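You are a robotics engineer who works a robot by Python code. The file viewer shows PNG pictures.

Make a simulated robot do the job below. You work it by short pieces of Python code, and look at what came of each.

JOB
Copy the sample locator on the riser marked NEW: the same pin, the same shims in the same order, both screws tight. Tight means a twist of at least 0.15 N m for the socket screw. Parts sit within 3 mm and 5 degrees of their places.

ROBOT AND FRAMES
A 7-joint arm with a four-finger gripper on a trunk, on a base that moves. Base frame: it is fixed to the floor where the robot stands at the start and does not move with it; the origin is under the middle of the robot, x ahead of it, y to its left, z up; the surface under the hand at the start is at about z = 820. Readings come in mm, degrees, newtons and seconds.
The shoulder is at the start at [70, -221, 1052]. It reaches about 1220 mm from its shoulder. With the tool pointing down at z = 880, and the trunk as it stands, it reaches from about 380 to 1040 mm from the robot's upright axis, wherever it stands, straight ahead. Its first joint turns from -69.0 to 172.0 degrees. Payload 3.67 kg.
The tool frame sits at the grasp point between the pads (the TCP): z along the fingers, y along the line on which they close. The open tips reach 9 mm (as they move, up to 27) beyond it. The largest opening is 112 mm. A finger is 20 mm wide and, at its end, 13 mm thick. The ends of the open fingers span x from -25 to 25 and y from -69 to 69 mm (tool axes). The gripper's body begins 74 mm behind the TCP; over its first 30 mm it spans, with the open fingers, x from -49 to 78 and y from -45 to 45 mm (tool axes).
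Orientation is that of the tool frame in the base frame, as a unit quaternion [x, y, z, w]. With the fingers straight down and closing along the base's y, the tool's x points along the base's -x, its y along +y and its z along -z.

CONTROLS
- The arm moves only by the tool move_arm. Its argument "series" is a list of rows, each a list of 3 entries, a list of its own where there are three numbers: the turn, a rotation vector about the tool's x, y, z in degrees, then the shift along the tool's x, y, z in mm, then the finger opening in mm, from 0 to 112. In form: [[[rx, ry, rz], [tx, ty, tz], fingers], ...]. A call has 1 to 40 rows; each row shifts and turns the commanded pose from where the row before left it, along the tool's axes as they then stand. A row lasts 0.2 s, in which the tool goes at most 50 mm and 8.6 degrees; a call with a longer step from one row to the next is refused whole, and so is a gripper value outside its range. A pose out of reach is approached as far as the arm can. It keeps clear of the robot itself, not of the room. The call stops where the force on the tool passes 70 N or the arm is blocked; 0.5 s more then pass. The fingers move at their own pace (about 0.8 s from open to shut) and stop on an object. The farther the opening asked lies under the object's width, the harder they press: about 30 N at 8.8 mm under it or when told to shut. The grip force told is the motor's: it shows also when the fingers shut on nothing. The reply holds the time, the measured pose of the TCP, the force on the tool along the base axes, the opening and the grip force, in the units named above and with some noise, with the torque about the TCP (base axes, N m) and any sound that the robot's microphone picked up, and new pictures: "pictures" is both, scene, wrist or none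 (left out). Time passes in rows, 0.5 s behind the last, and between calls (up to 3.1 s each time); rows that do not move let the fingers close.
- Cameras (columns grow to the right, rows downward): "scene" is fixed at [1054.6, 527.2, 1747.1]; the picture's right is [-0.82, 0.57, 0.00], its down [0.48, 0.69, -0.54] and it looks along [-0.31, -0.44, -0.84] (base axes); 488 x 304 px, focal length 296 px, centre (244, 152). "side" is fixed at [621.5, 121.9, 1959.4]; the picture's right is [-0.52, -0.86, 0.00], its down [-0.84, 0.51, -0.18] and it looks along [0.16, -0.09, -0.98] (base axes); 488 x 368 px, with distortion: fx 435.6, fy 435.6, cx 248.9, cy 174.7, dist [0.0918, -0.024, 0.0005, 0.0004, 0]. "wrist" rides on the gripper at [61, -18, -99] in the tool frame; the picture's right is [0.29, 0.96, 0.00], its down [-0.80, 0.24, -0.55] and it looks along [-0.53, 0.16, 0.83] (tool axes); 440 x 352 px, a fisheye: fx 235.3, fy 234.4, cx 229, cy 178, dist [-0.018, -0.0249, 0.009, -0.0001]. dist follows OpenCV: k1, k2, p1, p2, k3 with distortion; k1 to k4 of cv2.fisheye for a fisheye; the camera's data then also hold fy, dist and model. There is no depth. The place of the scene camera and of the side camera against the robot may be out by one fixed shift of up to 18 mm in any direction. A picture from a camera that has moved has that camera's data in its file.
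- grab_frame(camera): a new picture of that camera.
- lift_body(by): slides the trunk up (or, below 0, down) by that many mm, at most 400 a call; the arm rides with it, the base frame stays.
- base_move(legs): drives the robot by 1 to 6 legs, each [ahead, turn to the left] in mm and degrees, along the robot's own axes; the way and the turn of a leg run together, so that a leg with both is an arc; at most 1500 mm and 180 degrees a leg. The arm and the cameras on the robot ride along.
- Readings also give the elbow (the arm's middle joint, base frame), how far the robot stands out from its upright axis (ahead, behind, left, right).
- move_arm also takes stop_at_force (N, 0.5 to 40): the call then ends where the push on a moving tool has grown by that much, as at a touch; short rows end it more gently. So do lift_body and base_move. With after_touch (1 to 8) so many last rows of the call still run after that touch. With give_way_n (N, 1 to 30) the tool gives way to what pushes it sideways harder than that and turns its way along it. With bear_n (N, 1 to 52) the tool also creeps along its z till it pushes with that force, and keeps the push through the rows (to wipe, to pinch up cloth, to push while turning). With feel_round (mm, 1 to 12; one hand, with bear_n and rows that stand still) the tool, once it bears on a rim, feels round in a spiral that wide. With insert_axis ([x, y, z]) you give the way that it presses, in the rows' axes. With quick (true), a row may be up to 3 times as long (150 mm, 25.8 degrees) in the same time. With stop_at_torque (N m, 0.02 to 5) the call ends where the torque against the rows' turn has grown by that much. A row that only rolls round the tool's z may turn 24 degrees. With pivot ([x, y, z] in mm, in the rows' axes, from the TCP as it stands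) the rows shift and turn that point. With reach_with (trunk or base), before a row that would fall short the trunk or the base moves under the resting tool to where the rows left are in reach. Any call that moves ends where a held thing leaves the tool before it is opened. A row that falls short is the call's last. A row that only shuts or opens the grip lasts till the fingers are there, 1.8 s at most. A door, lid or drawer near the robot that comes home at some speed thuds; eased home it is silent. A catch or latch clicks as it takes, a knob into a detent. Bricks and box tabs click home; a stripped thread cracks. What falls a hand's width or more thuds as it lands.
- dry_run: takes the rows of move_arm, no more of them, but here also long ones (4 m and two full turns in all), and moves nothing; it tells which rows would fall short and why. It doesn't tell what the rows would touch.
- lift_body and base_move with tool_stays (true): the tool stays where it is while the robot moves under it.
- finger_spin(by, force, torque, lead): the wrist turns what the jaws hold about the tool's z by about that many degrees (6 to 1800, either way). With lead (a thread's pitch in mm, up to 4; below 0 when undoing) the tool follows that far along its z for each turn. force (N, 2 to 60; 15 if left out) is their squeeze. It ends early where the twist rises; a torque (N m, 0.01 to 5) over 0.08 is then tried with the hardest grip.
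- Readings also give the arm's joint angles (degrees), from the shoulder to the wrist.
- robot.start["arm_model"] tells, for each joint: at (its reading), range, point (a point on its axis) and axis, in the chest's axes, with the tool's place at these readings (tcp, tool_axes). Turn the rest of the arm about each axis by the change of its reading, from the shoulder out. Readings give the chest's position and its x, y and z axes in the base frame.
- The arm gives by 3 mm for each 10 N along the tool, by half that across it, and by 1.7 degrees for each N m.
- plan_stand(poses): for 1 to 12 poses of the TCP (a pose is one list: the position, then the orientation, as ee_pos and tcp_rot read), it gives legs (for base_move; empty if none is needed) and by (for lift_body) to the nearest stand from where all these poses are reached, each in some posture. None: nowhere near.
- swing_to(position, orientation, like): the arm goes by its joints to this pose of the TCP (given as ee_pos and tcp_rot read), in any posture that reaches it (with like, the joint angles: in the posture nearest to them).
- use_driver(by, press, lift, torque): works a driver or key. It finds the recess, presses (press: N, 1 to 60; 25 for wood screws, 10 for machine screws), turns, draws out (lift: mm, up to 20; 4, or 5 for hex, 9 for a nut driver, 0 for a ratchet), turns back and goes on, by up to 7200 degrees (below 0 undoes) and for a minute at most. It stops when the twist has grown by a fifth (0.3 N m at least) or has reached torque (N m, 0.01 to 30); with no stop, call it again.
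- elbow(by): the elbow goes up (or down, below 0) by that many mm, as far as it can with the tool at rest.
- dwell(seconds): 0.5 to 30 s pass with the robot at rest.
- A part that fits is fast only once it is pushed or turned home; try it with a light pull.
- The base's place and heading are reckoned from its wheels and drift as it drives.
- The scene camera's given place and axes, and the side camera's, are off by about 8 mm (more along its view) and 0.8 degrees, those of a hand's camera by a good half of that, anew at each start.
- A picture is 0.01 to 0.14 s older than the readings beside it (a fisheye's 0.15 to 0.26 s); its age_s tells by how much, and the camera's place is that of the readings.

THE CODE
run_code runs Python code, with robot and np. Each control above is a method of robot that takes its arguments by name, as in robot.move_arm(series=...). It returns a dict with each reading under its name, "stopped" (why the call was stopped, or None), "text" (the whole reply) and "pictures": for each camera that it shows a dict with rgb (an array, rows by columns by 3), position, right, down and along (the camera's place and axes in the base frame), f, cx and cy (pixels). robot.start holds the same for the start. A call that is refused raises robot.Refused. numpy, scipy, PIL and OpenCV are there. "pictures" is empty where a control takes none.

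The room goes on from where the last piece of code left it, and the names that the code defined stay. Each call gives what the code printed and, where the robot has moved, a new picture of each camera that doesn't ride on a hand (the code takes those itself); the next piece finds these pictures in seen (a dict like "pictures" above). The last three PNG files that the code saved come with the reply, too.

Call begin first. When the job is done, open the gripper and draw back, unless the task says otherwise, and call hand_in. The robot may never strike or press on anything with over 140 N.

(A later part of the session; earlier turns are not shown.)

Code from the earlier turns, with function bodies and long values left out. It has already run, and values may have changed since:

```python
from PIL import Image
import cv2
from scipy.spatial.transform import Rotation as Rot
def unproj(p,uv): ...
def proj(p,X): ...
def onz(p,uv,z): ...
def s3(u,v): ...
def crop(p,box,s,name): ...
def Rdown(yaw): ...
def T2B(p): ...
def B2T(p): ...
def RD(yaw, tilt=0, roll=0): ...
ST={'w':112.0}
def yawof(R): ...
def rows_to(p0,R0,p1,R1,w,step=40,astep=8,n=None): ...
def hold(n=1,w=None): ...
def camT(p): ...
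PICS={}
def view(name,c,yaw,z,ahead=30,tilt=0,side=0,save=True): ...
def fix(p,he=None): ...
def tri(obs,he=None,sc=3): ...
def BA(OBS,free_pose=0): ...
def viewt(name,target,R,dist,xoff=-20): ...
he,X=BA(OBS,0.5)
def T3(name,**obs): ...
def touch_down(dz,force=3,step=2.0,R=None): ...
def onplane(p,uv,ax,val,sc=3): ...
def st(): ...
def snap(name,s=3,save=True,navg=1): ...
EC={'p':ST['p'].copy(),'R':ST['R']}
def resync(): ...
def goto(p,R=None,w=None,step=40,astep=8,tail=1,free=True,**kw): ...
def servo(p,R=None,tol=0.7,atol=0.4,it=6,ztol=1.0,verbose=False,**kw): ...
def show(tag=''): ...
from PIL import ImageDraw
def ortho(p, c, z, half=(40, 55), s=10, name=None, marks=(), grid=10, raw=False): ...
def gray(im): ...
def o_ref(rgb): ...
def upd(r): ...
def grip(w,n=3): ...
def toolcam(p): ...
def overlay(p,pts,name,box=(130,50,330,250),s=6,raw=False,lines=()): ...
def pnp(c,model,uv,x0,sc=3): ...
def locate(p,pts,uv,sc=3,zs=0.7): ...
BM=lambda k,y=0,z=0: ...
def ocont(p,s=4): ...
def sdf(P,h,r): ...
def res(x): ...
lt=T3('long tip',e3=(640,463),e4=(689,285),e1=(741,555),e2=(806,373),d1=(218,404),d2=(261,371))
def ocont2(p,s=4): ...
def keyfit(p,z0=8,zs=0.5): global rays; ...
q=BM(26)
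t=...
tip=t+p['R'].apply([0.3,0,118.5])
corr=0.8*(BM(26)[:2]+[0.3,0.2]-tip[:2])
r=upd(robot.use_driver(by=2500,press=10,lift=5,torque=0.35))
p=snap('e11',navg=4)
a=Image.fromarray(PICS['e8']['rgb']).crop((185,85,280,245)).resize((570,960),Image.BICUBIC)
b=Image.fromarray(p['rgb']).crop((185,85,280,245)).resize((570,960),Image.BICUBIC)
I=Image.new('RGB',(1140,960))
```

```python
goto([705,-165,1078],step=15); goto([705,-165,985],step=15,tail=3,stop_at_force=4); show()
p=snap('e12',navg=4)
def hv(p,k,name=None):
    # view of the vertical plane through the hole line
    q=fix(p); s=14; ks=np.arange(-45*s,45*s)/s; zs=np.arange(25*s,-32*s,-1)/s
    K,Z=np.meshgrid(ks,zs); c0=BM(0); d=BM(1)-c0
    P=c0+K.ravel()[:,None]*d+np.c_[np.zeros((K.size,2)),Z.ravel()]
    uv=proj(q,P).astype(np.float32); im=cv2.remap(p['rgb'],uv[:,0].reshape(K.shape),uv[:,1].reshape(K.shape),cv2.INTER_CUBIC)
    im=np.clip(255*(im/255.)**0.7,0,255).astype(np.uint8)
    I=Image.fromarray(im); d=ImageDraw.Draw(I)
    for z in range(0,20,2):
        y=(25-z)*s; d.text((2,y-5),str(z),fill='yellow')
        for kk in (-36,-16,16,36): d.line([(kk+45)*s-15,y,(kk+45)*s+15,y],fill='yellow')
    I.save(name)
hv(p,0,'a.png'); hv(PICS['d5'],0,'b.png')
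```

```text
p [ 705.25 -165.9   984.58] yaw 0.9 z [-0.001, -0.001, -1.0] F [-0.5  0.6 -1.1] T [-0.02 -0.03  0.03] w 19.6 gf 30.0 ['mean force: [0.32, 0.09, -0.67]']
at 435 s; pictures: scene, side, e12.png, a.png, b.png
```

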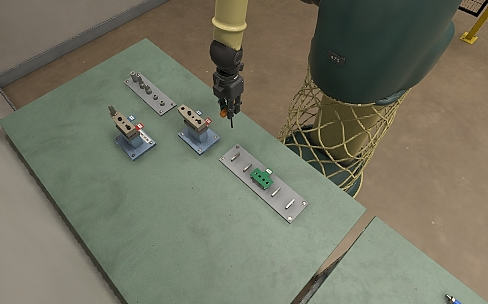

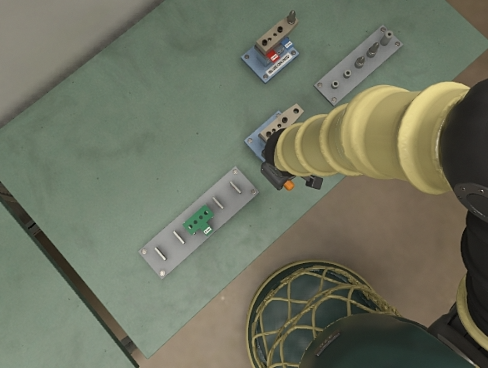

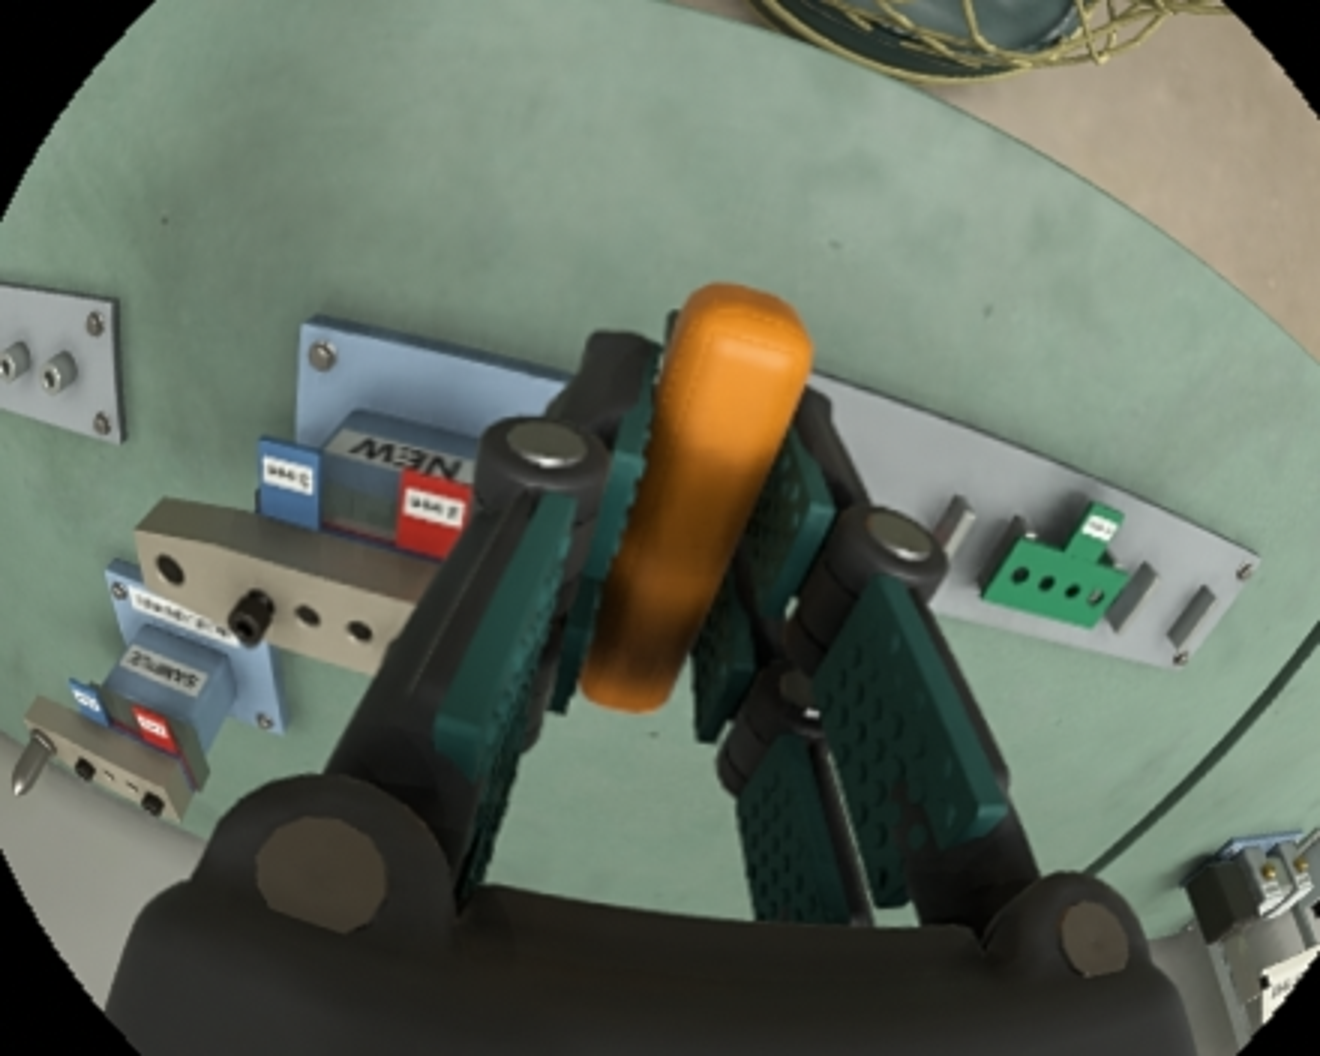

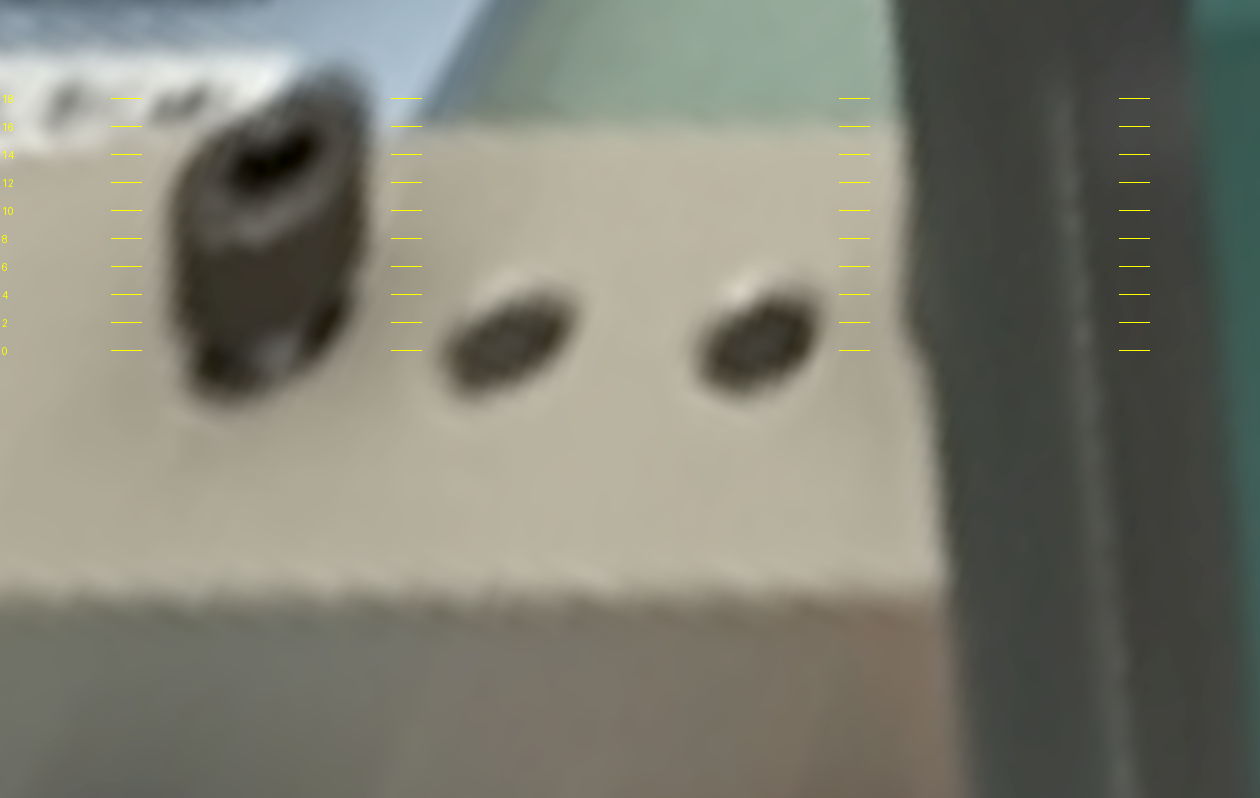

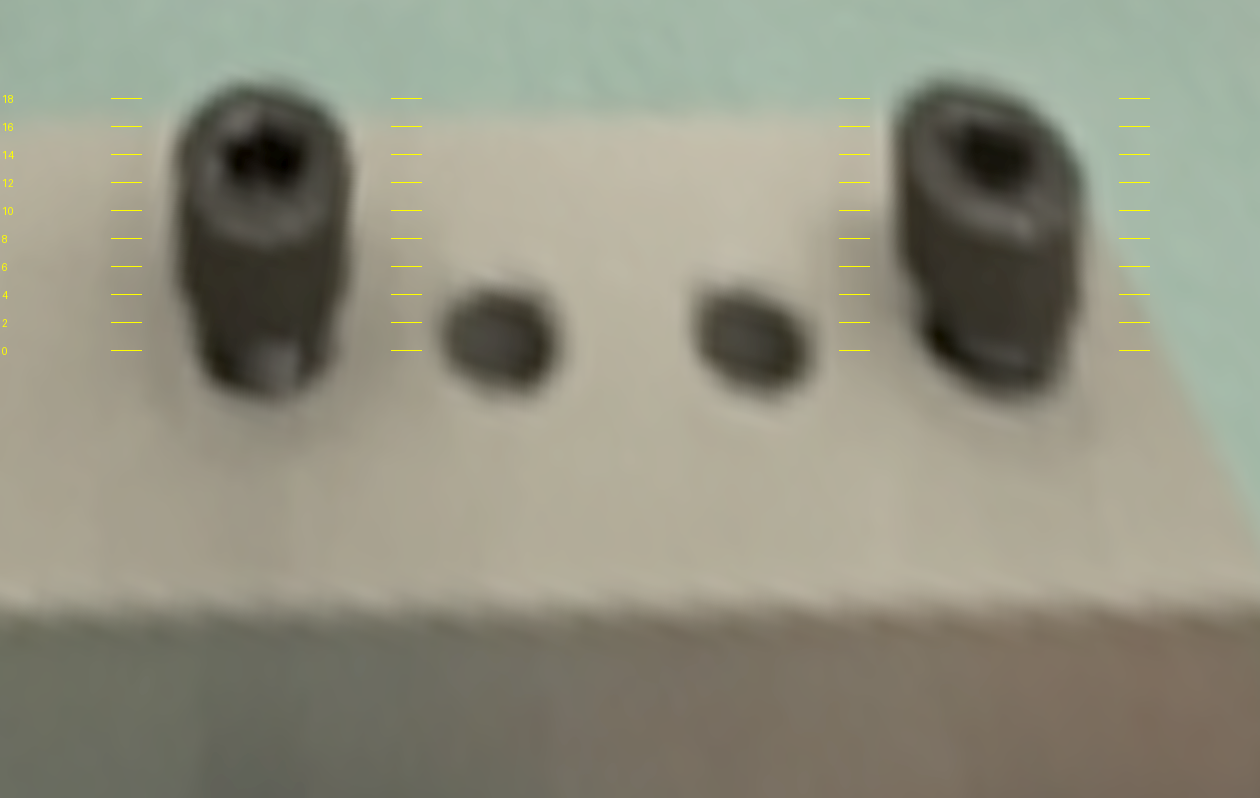

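```python
goto([705,-135,985],step=15,tail=3,stop_at_force=4); show()
p=snap('e13',navg=4); hv(p,0,'a.png')
crop(p,(205,90,250,135),20,'b.png')
```

```text
p [ 703.98 -135.42  985.14] yaw 0.9 z [0.001, 0.0, -1.0] F [-0.66 -0.28 -1.  ] T [ 0.02 -0.   -0.02] w 19.6 gf 30.3 ['mean force: [0.07, -0.1, -0.5]']
at 437 s; pictures: scene, side, e13.png, a.png, b.png
```

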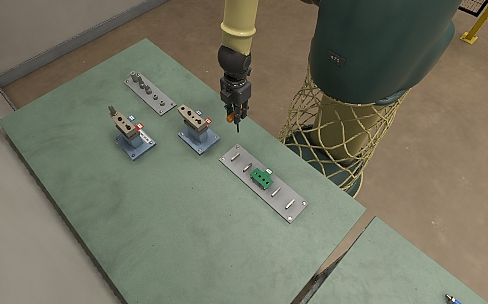

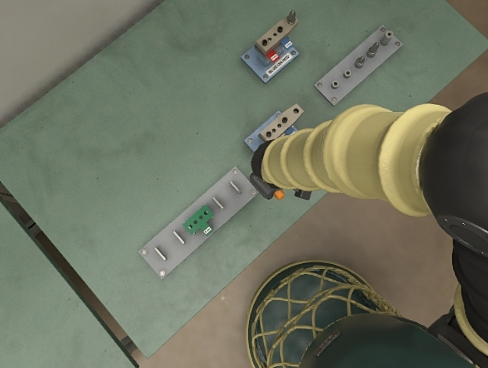

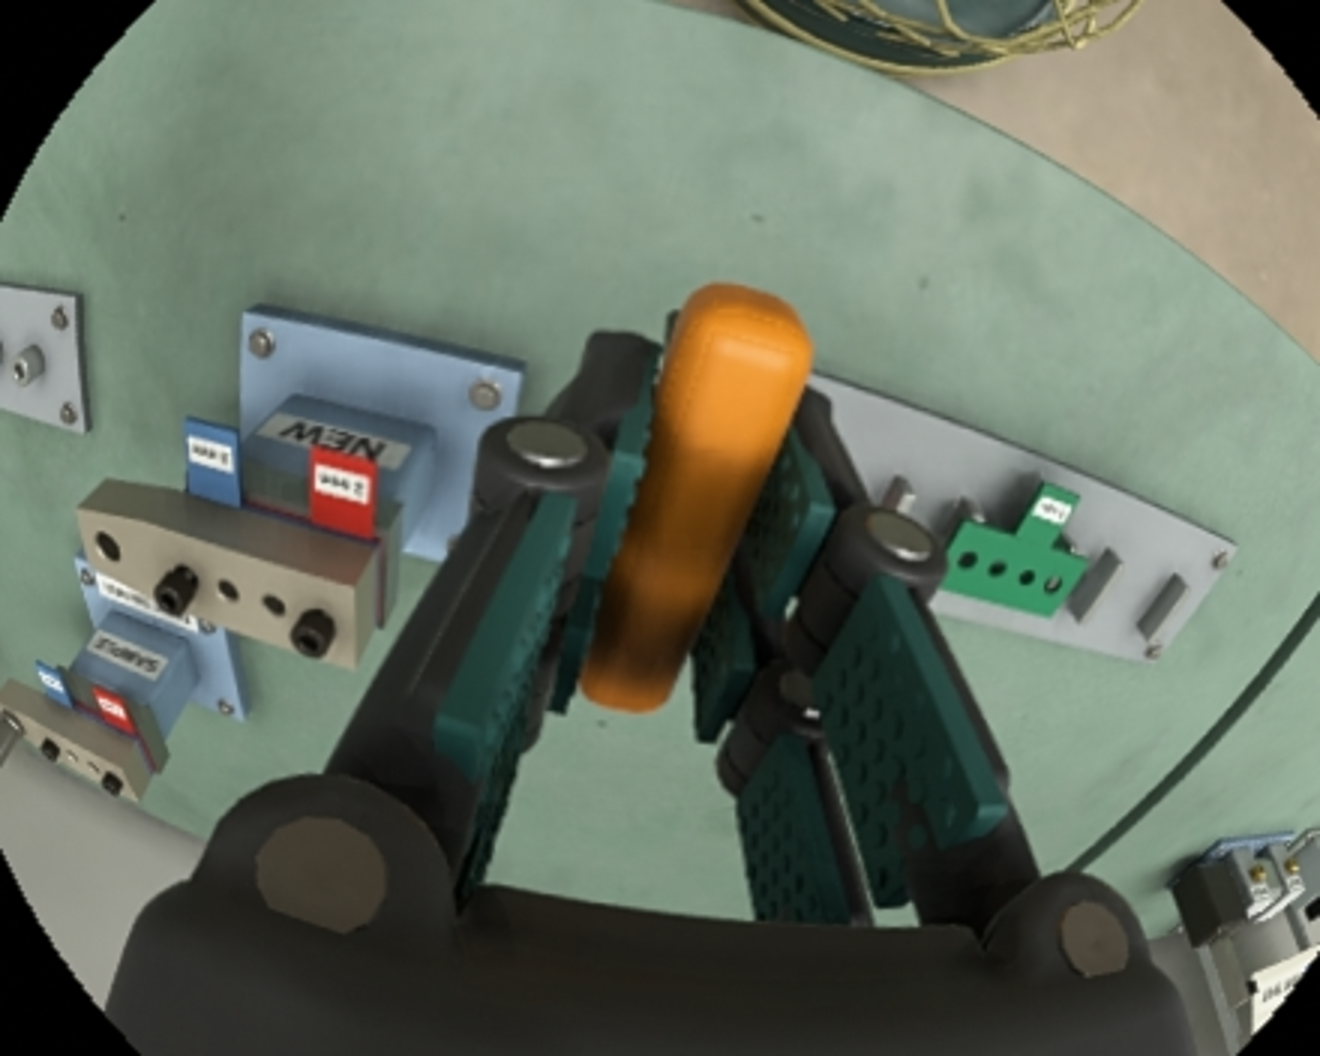

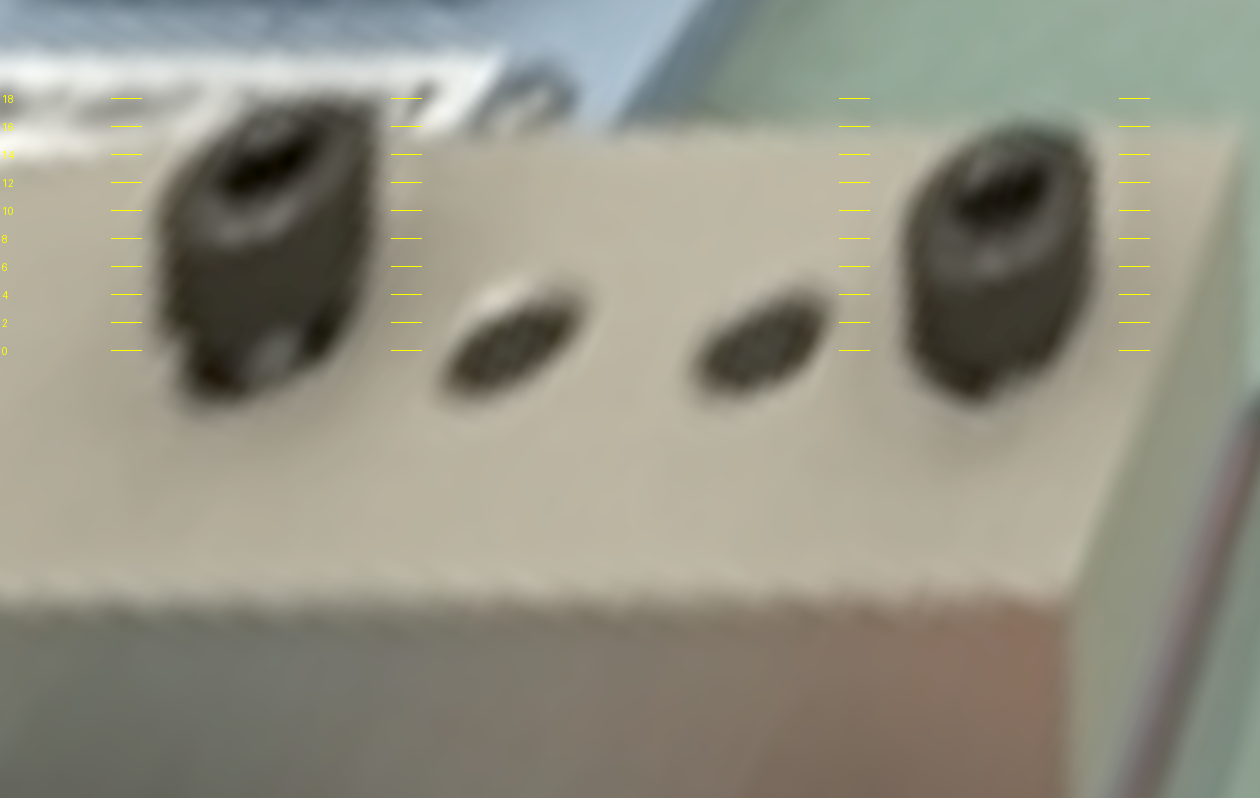

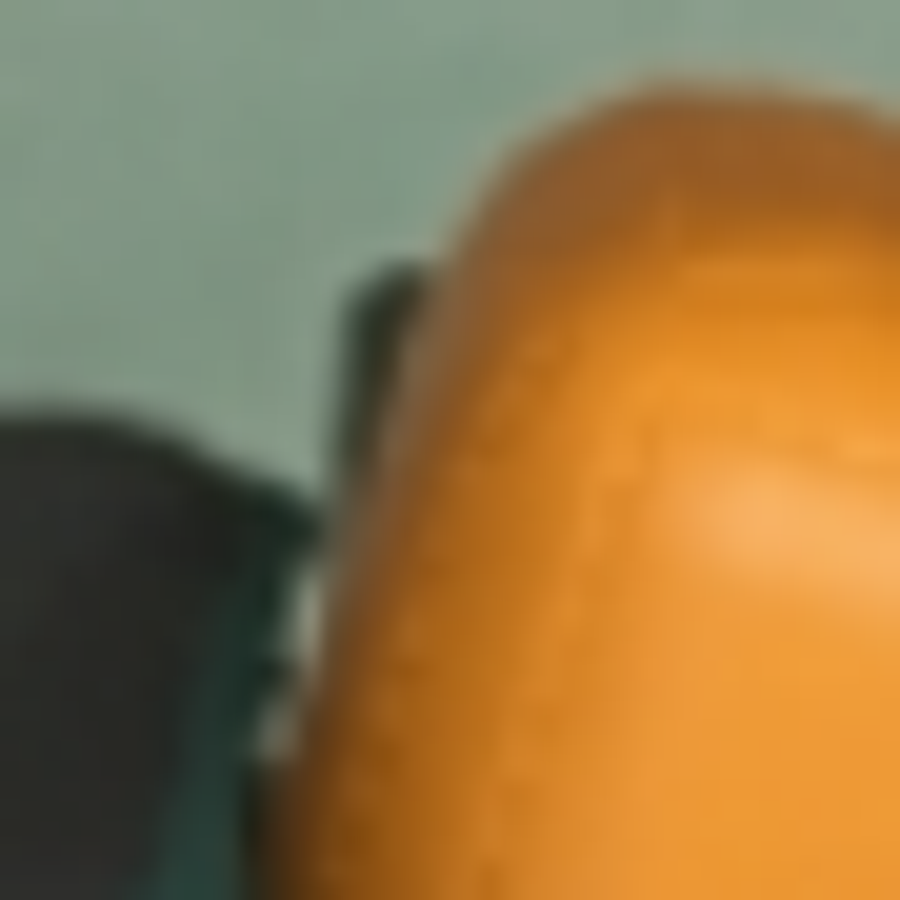

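```python
c=toolcam(p)
print(onplane(c,[(225.1,106.0),(224.5,102.6),(221.7,106)],2,118.5,sc=1))
crop(PICS['e8'],(205,90,250,135),20,'b.png')
```

```text
[[  2.84  -1.66 118.5 ]
 [  5.91  -3.15 118.5 ]
 [  1.95  -4.69 118.5 ]]
at 437 s; pictures: b.png
```

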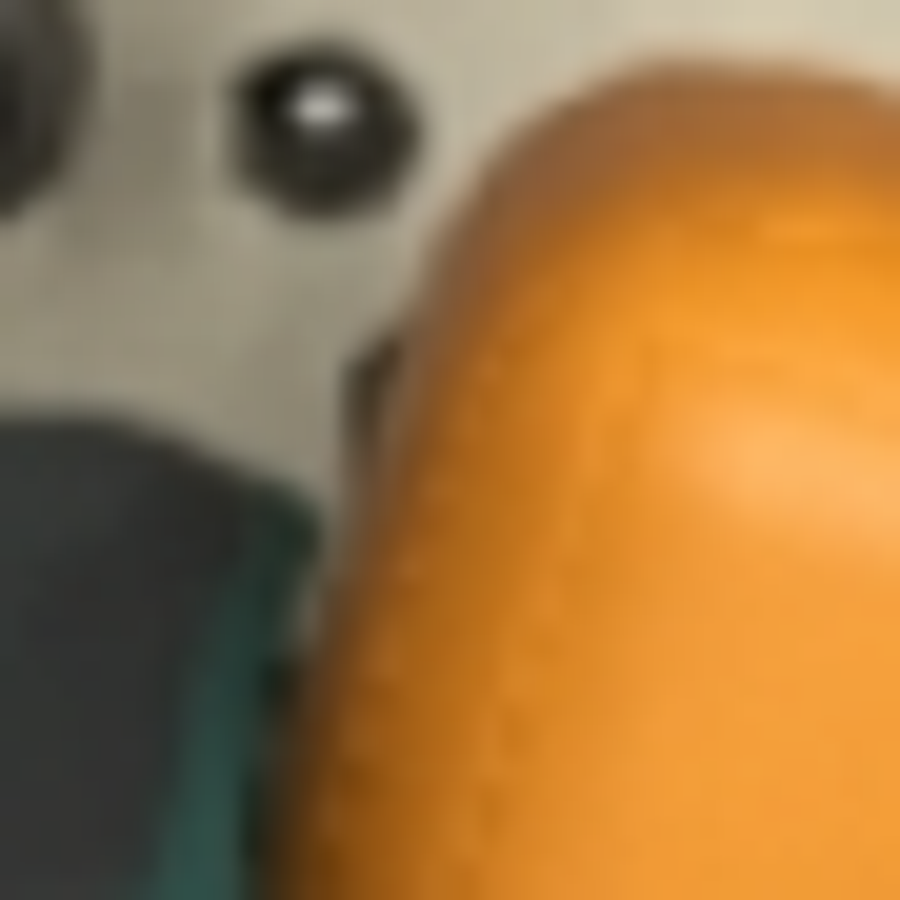

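```python
TIPT=np.array([2.8,-1.8,118.5])
def over(k,top,yaw=0.6,gap=5):
    R=RD(yaw); q=BM(k)+[0.3,0.2,0]; q[2]=top+gap
    return q-R.apply(TIPT),R
goto([705,-135,1085],step=20)
P,R=over(26,945.3); goto([P[0],P[1],1085],R,step=20); goto(P,R,step=5,stop_at_force=3); servo(P,R); show()
p=snap('e14',navg=2,save=False)
overlay(p,[BM(k) for k in (9,-9,-64)]+[BM(26,0,11.5),BM(-26,0,13.5),BM(38,-18),BM(38,18),BM(-78,-13),BM(-78,13)]+[X[k] for k in 'ab'],'a.png',box=(100,20,300,160),s=6)
```

```text
p [ 800.39 -218.68 1068.63] yaw 0.9 z [0.003, -0.0, -1.0] F [-0.08  0.12  0.2 ] T [-0.01  0.02  0.01] w 19.6 gf 30.0 ['mean force: [-0.25, -0.58, -0.44]']
at 443 s; pictures: scene, side, a.png
```

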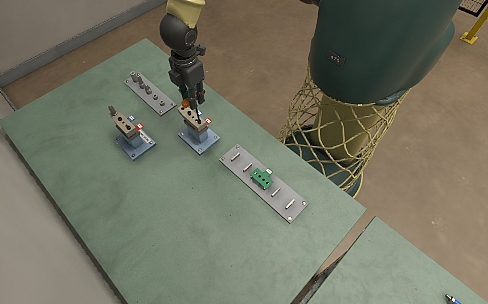

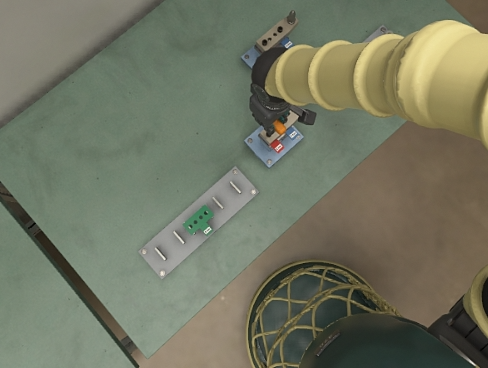

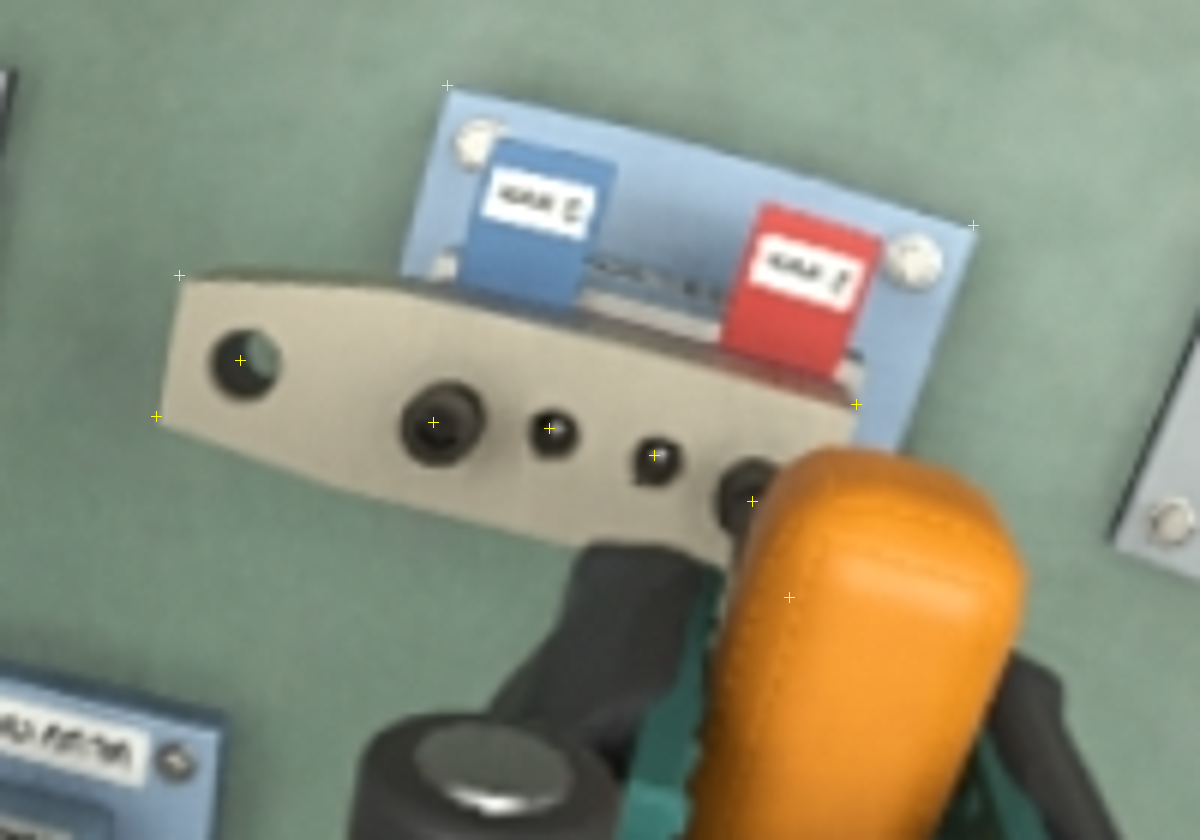

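```python
def drive(by=2500,press=10,lift=5,torque=0.35):
    r=upd(robot.use_driver(by=by,press=press,lift=lift,torque=torque)); show('t=%.0f'%r['t']); resync()
    q=BM(26) if ST['p'][1]>-247 else BM(-26)
    zz=ST['R'].apply([0,0,1]); print('screw in tool',ST['R'].inv().apply(np.r_[q[:2]+[0.3,0.2],ST['p'][2]-118.5]-ST['p']))
    return r
drive(); p=snap('e15',navg=2)
```

```text
t=496 p [ 800.12 -220.38 1064.56] yaw -31.9 z [0.048, 0.002, -0.999] F [ 0.55  0.2  -0.7 ] T [-0.02 -0.03  0.  ] w 19.6 gf 29.6 ['turned: 678.0']
screw in tool [  6.27  -4.71 118.26]
at 496 s; pictures: scene, side, e15.png
```

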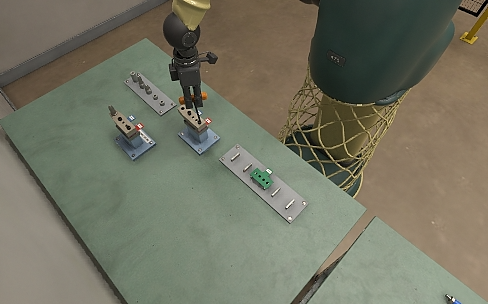

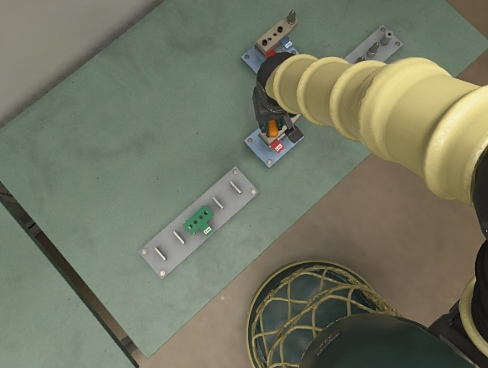

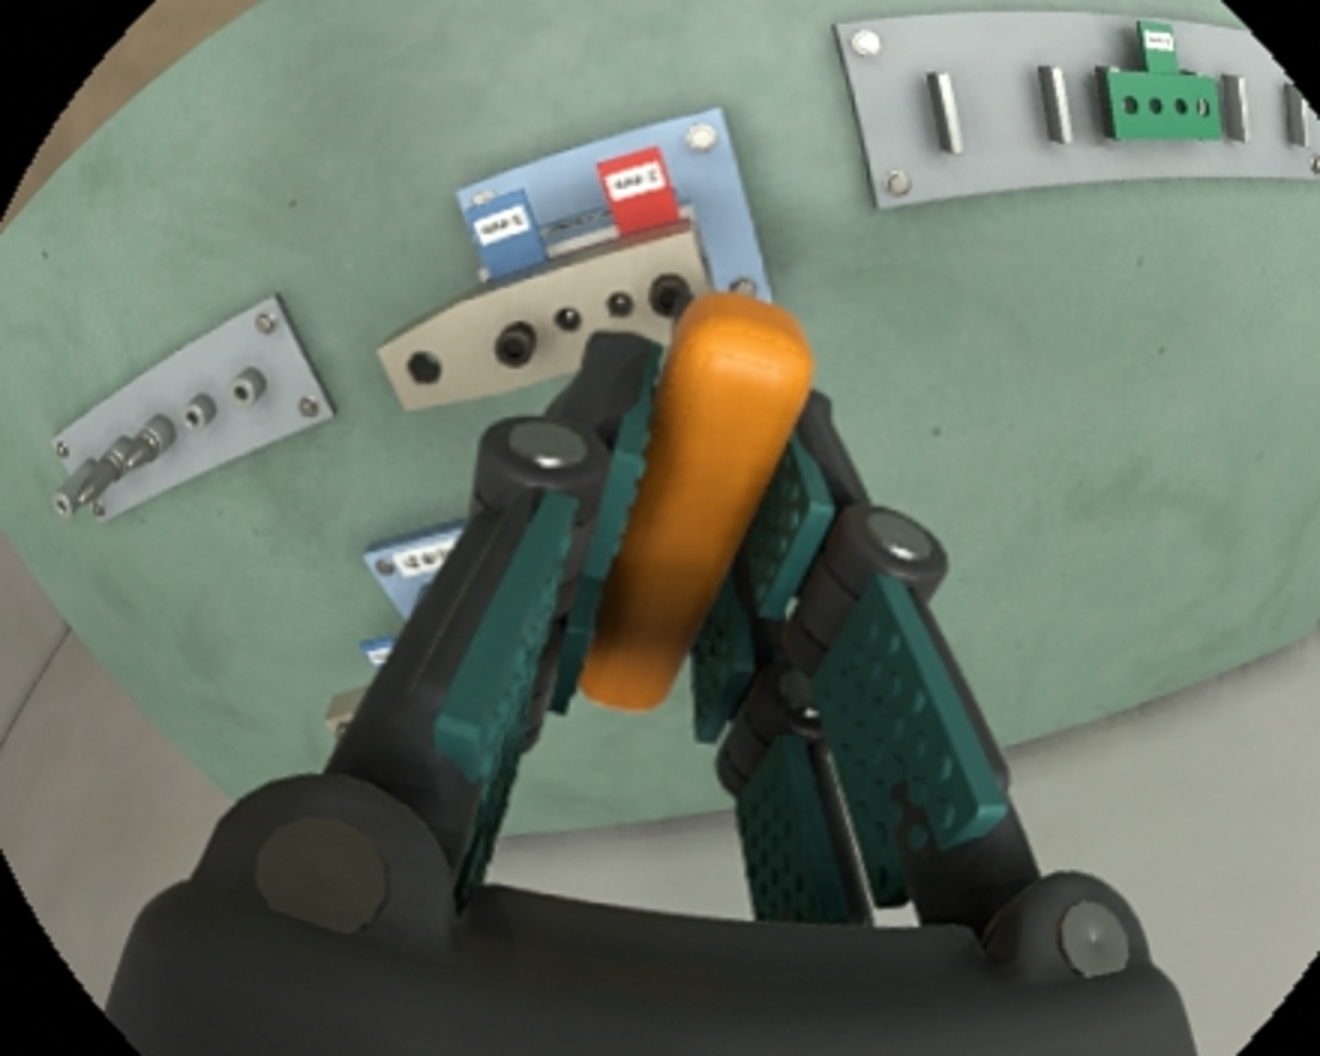

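```python
def inspect(name):
    goto(ST['p']+[0,0,16],ST['R'],step=3,stop_at_force=5,tail=2,free=False); show()
    goto([705,-135,1082],RD(0.6),step=15); goto([705,-135,985],step=15,tail=3,stop_at_force=4)
    p=snap(name,navg=4,save=False); hv(p,0,'a.png'); crop(p,(205,85,250,130),20,'b.png'); return p
p=inspect('e16')
```

```text
p [ 801.11 -220.28 1080.59] yaw -31.9 z [0.049, 0.003, -0.999] F [-0.1   0.02 -0.4 ] T [-0.   -0.02 -0.02] w 19.6 gf 29.5 ['mean force: [0.05, -0.16, -0.61]']
at 505 s; pictures: scene, side, a.png, b.png
```

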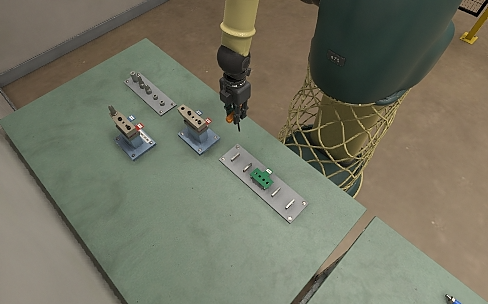

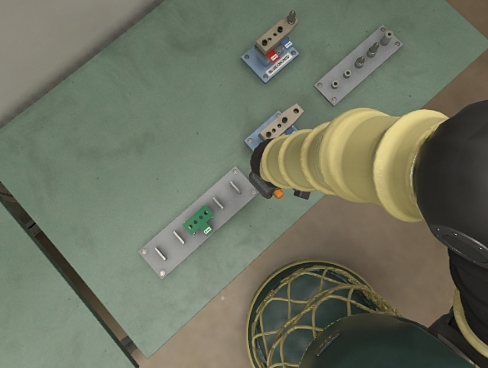

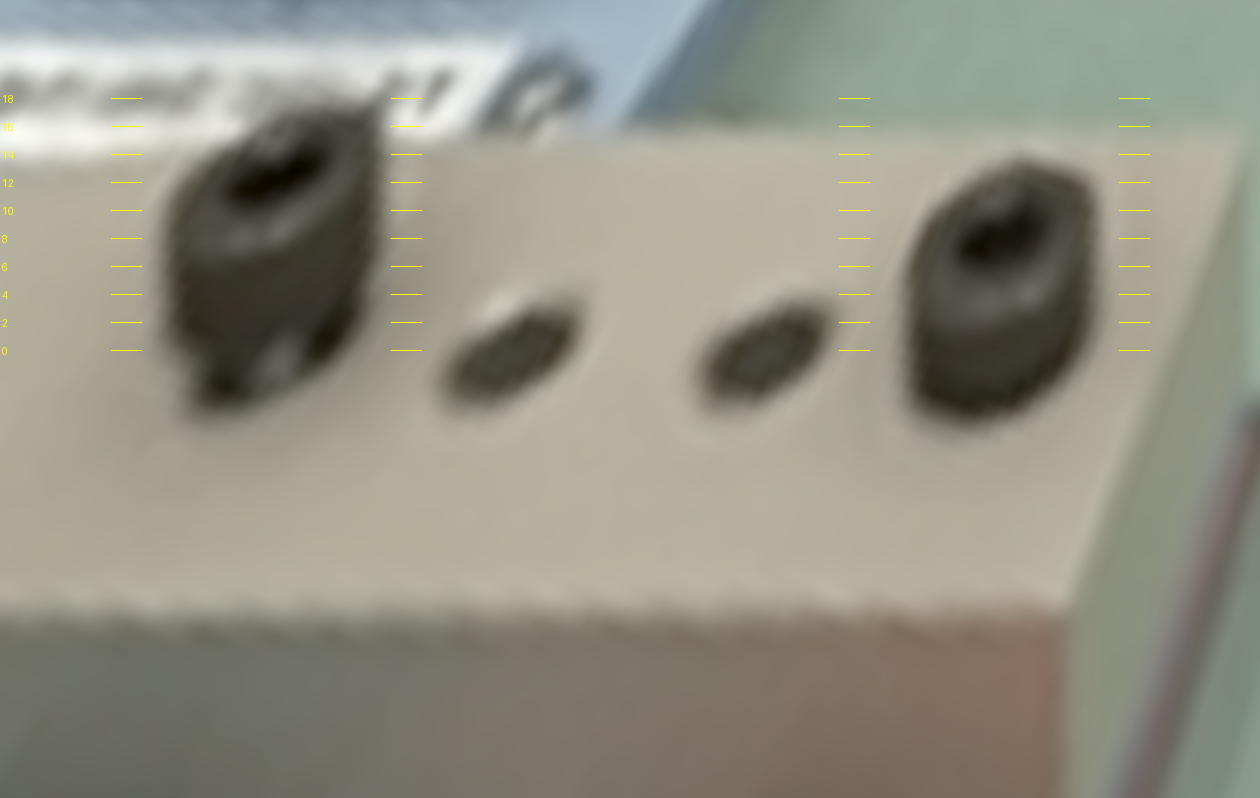

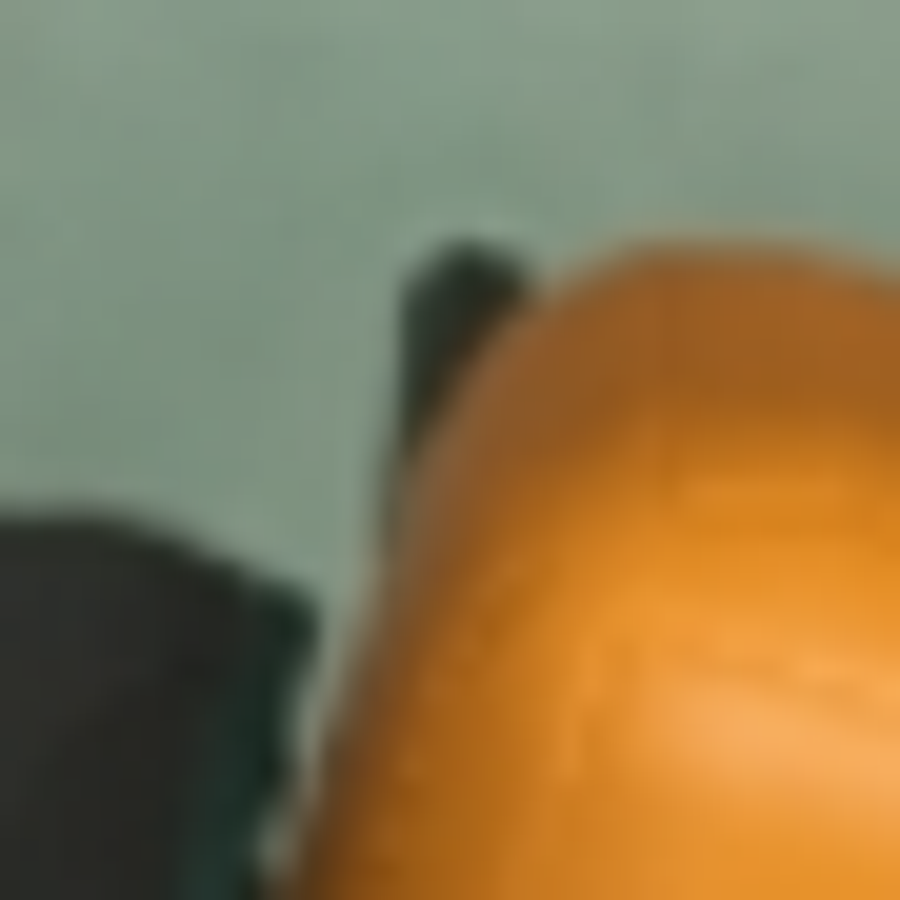

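```python
c=toolcam(p); tp=onplane(c,[(227.9,99.75)],2,118.0,sc=1)[0]; print(tp)
keyfit(p,7.5,50)
def keypose(tp,tipxyz,yaw=0.3,hc=(0.0,0.0,7.5)):
    a=np.array(tp)-hc; a/=np.linalg.norm(a)
    rv=np.cross(a,[0,0,1]); rv=rv/np.linalg.norm(rv)*np.arccos(a[2])
    R=RD(yaw)*Rot.from_rotvec(rv)
    return np.array(tipxyz)-R.apply(tp),R
SL=np.array([800.9,-653.2,871.5])
P,R=keypose(tp,SL+[0,0,7]); print(P,R.apply(tp-[0,0,7.5]))
goto([705,-135,1090],step=20); goto([P[0],P[1],1090],R,step=30); goto(P+[0,0,12],R,step=15); goto(P,R,step=3,stop_at_force=3); servo(P,R); show()
p=snap('e17',navg=4); crop(p,(205,80,250,125),20,'b.png')
overlay(p,[SL,SL+[0,0,7],lt,X['ra'],X['rd']],'a.png',box=(170,40,390,180),s=6)
```

```text
[  9.62  -0.99 118.  ]
key in tool [-1.62  1.63  9.39  0.05  0.19] 0.04428745548497393 0.9386502206810469
[ 800.25 -653.27  996.89] [   0.      0.   -110.92]
 p [ 799.89 -653.27  997.16] yaw 0.3 z [0.089, 0.01, -0.996] F [-0.53 -0.11 -1.1 ] T [-0.01  0.   -0.02] w 19.6 gf 29.9 []
at 515 s; pictures: scene, side, e17.png, b.png, a.png
```

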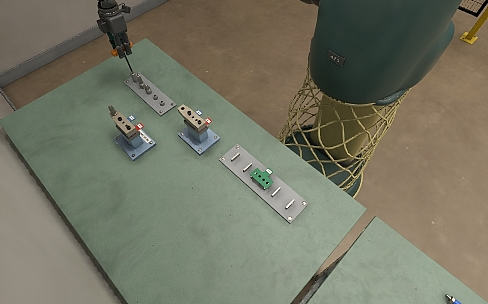

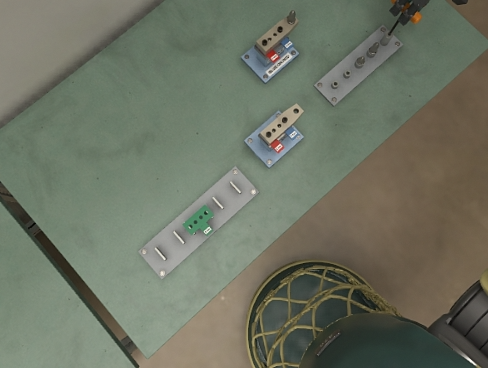

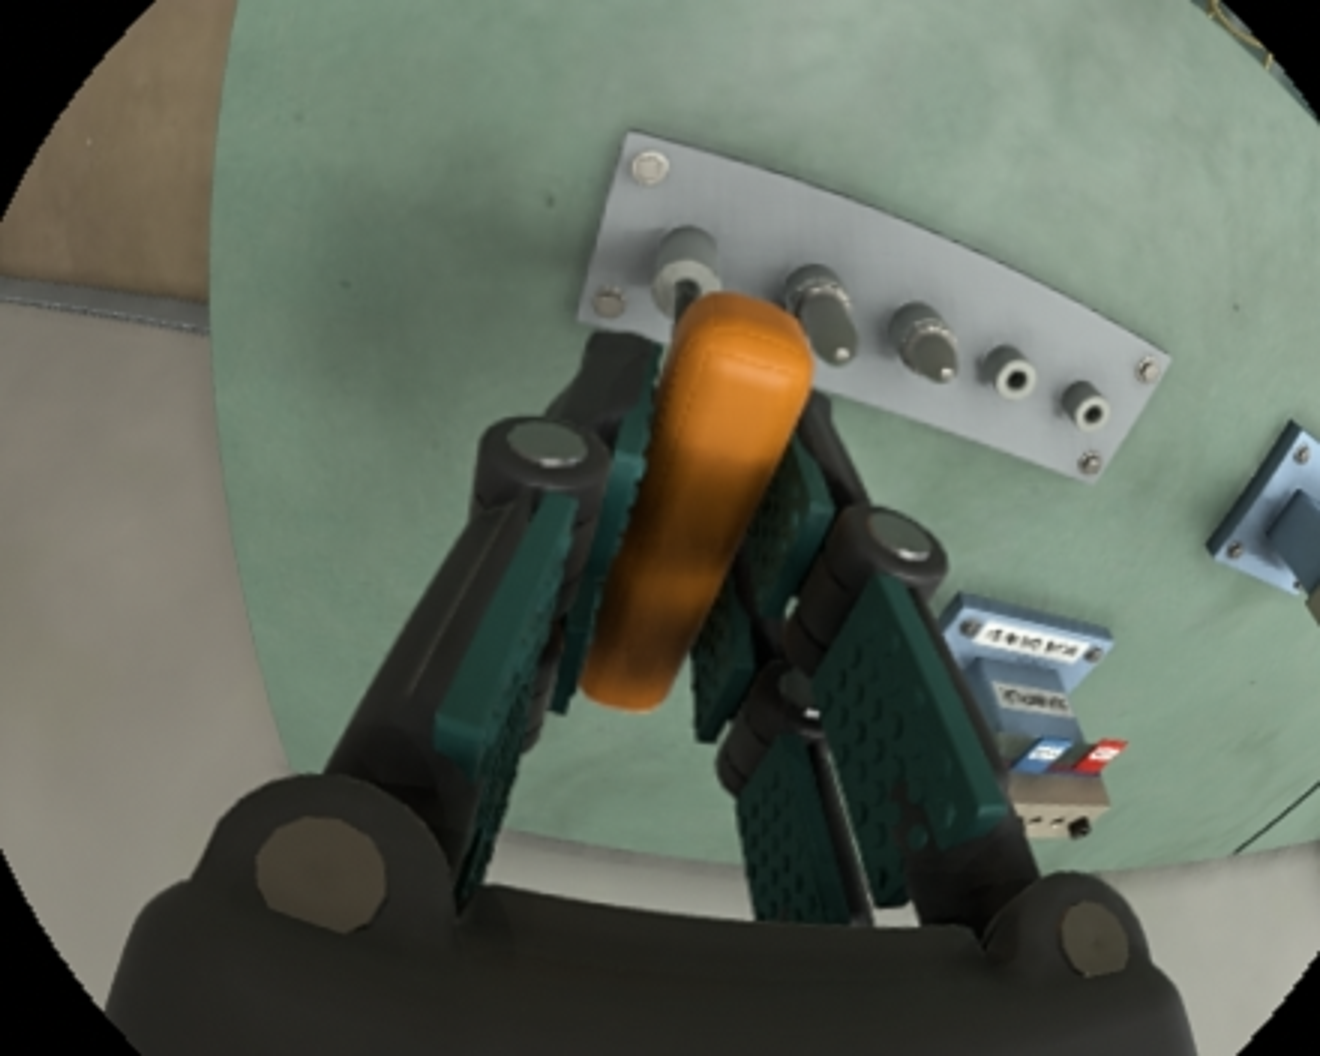

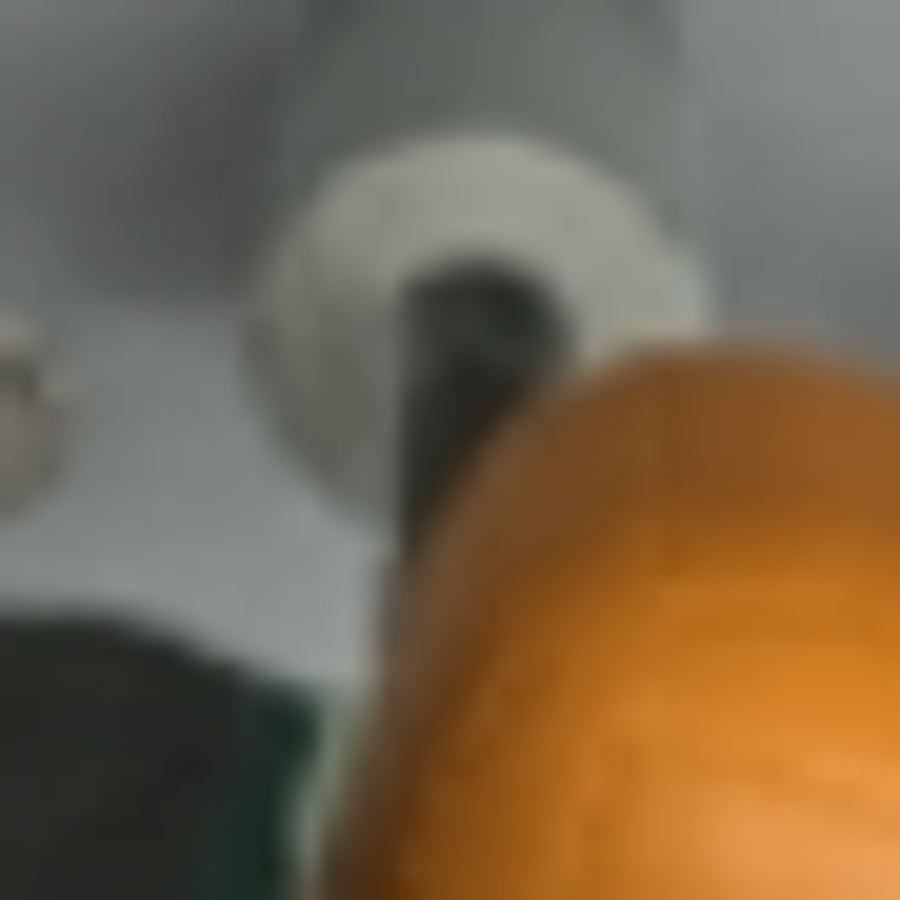

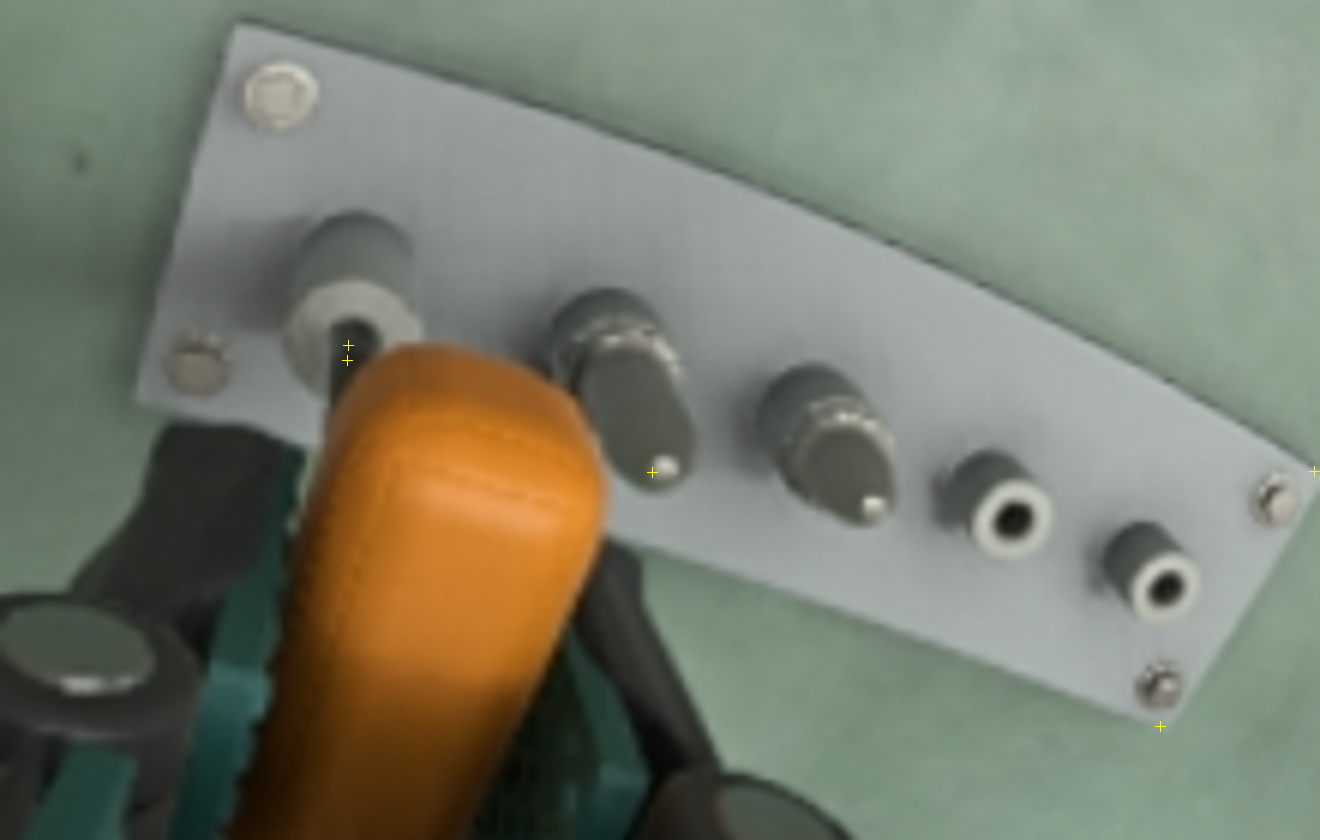

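```python
q=fix(p); sl=onplane(q,[(228.4,96.4)],2,871.5,sc=1)[0]; tipw=p['tcp']+p['R'].apply(tp); print(sl,tipw)
P2=EC['p'].copy(); P2[:2]+=0.9*(sl-tipw)[:2]
goto(P2,tail=2,free=False)
goto(P2-[0,0,18],step=1.2,stop_at_force=2.5,free=False); show()
p=snap('e18',navg=2,save=False); crop(p,(205,80,250,125),20,'b.png')
```

```text
[ 799.97 -652.6   871.5 ] [ 800.91 -652.71  878.54]
 p [ 799.95 -653.34  979.57] yaw 0.4 z [0.093, 0.006, -0.996] F [ 1.06 -0.3  -0.8 ] T [-0.04 -0.12  0.01] w 19.6 gf 29.0 []
at 519 s; pictures: scene, side, b.png
```

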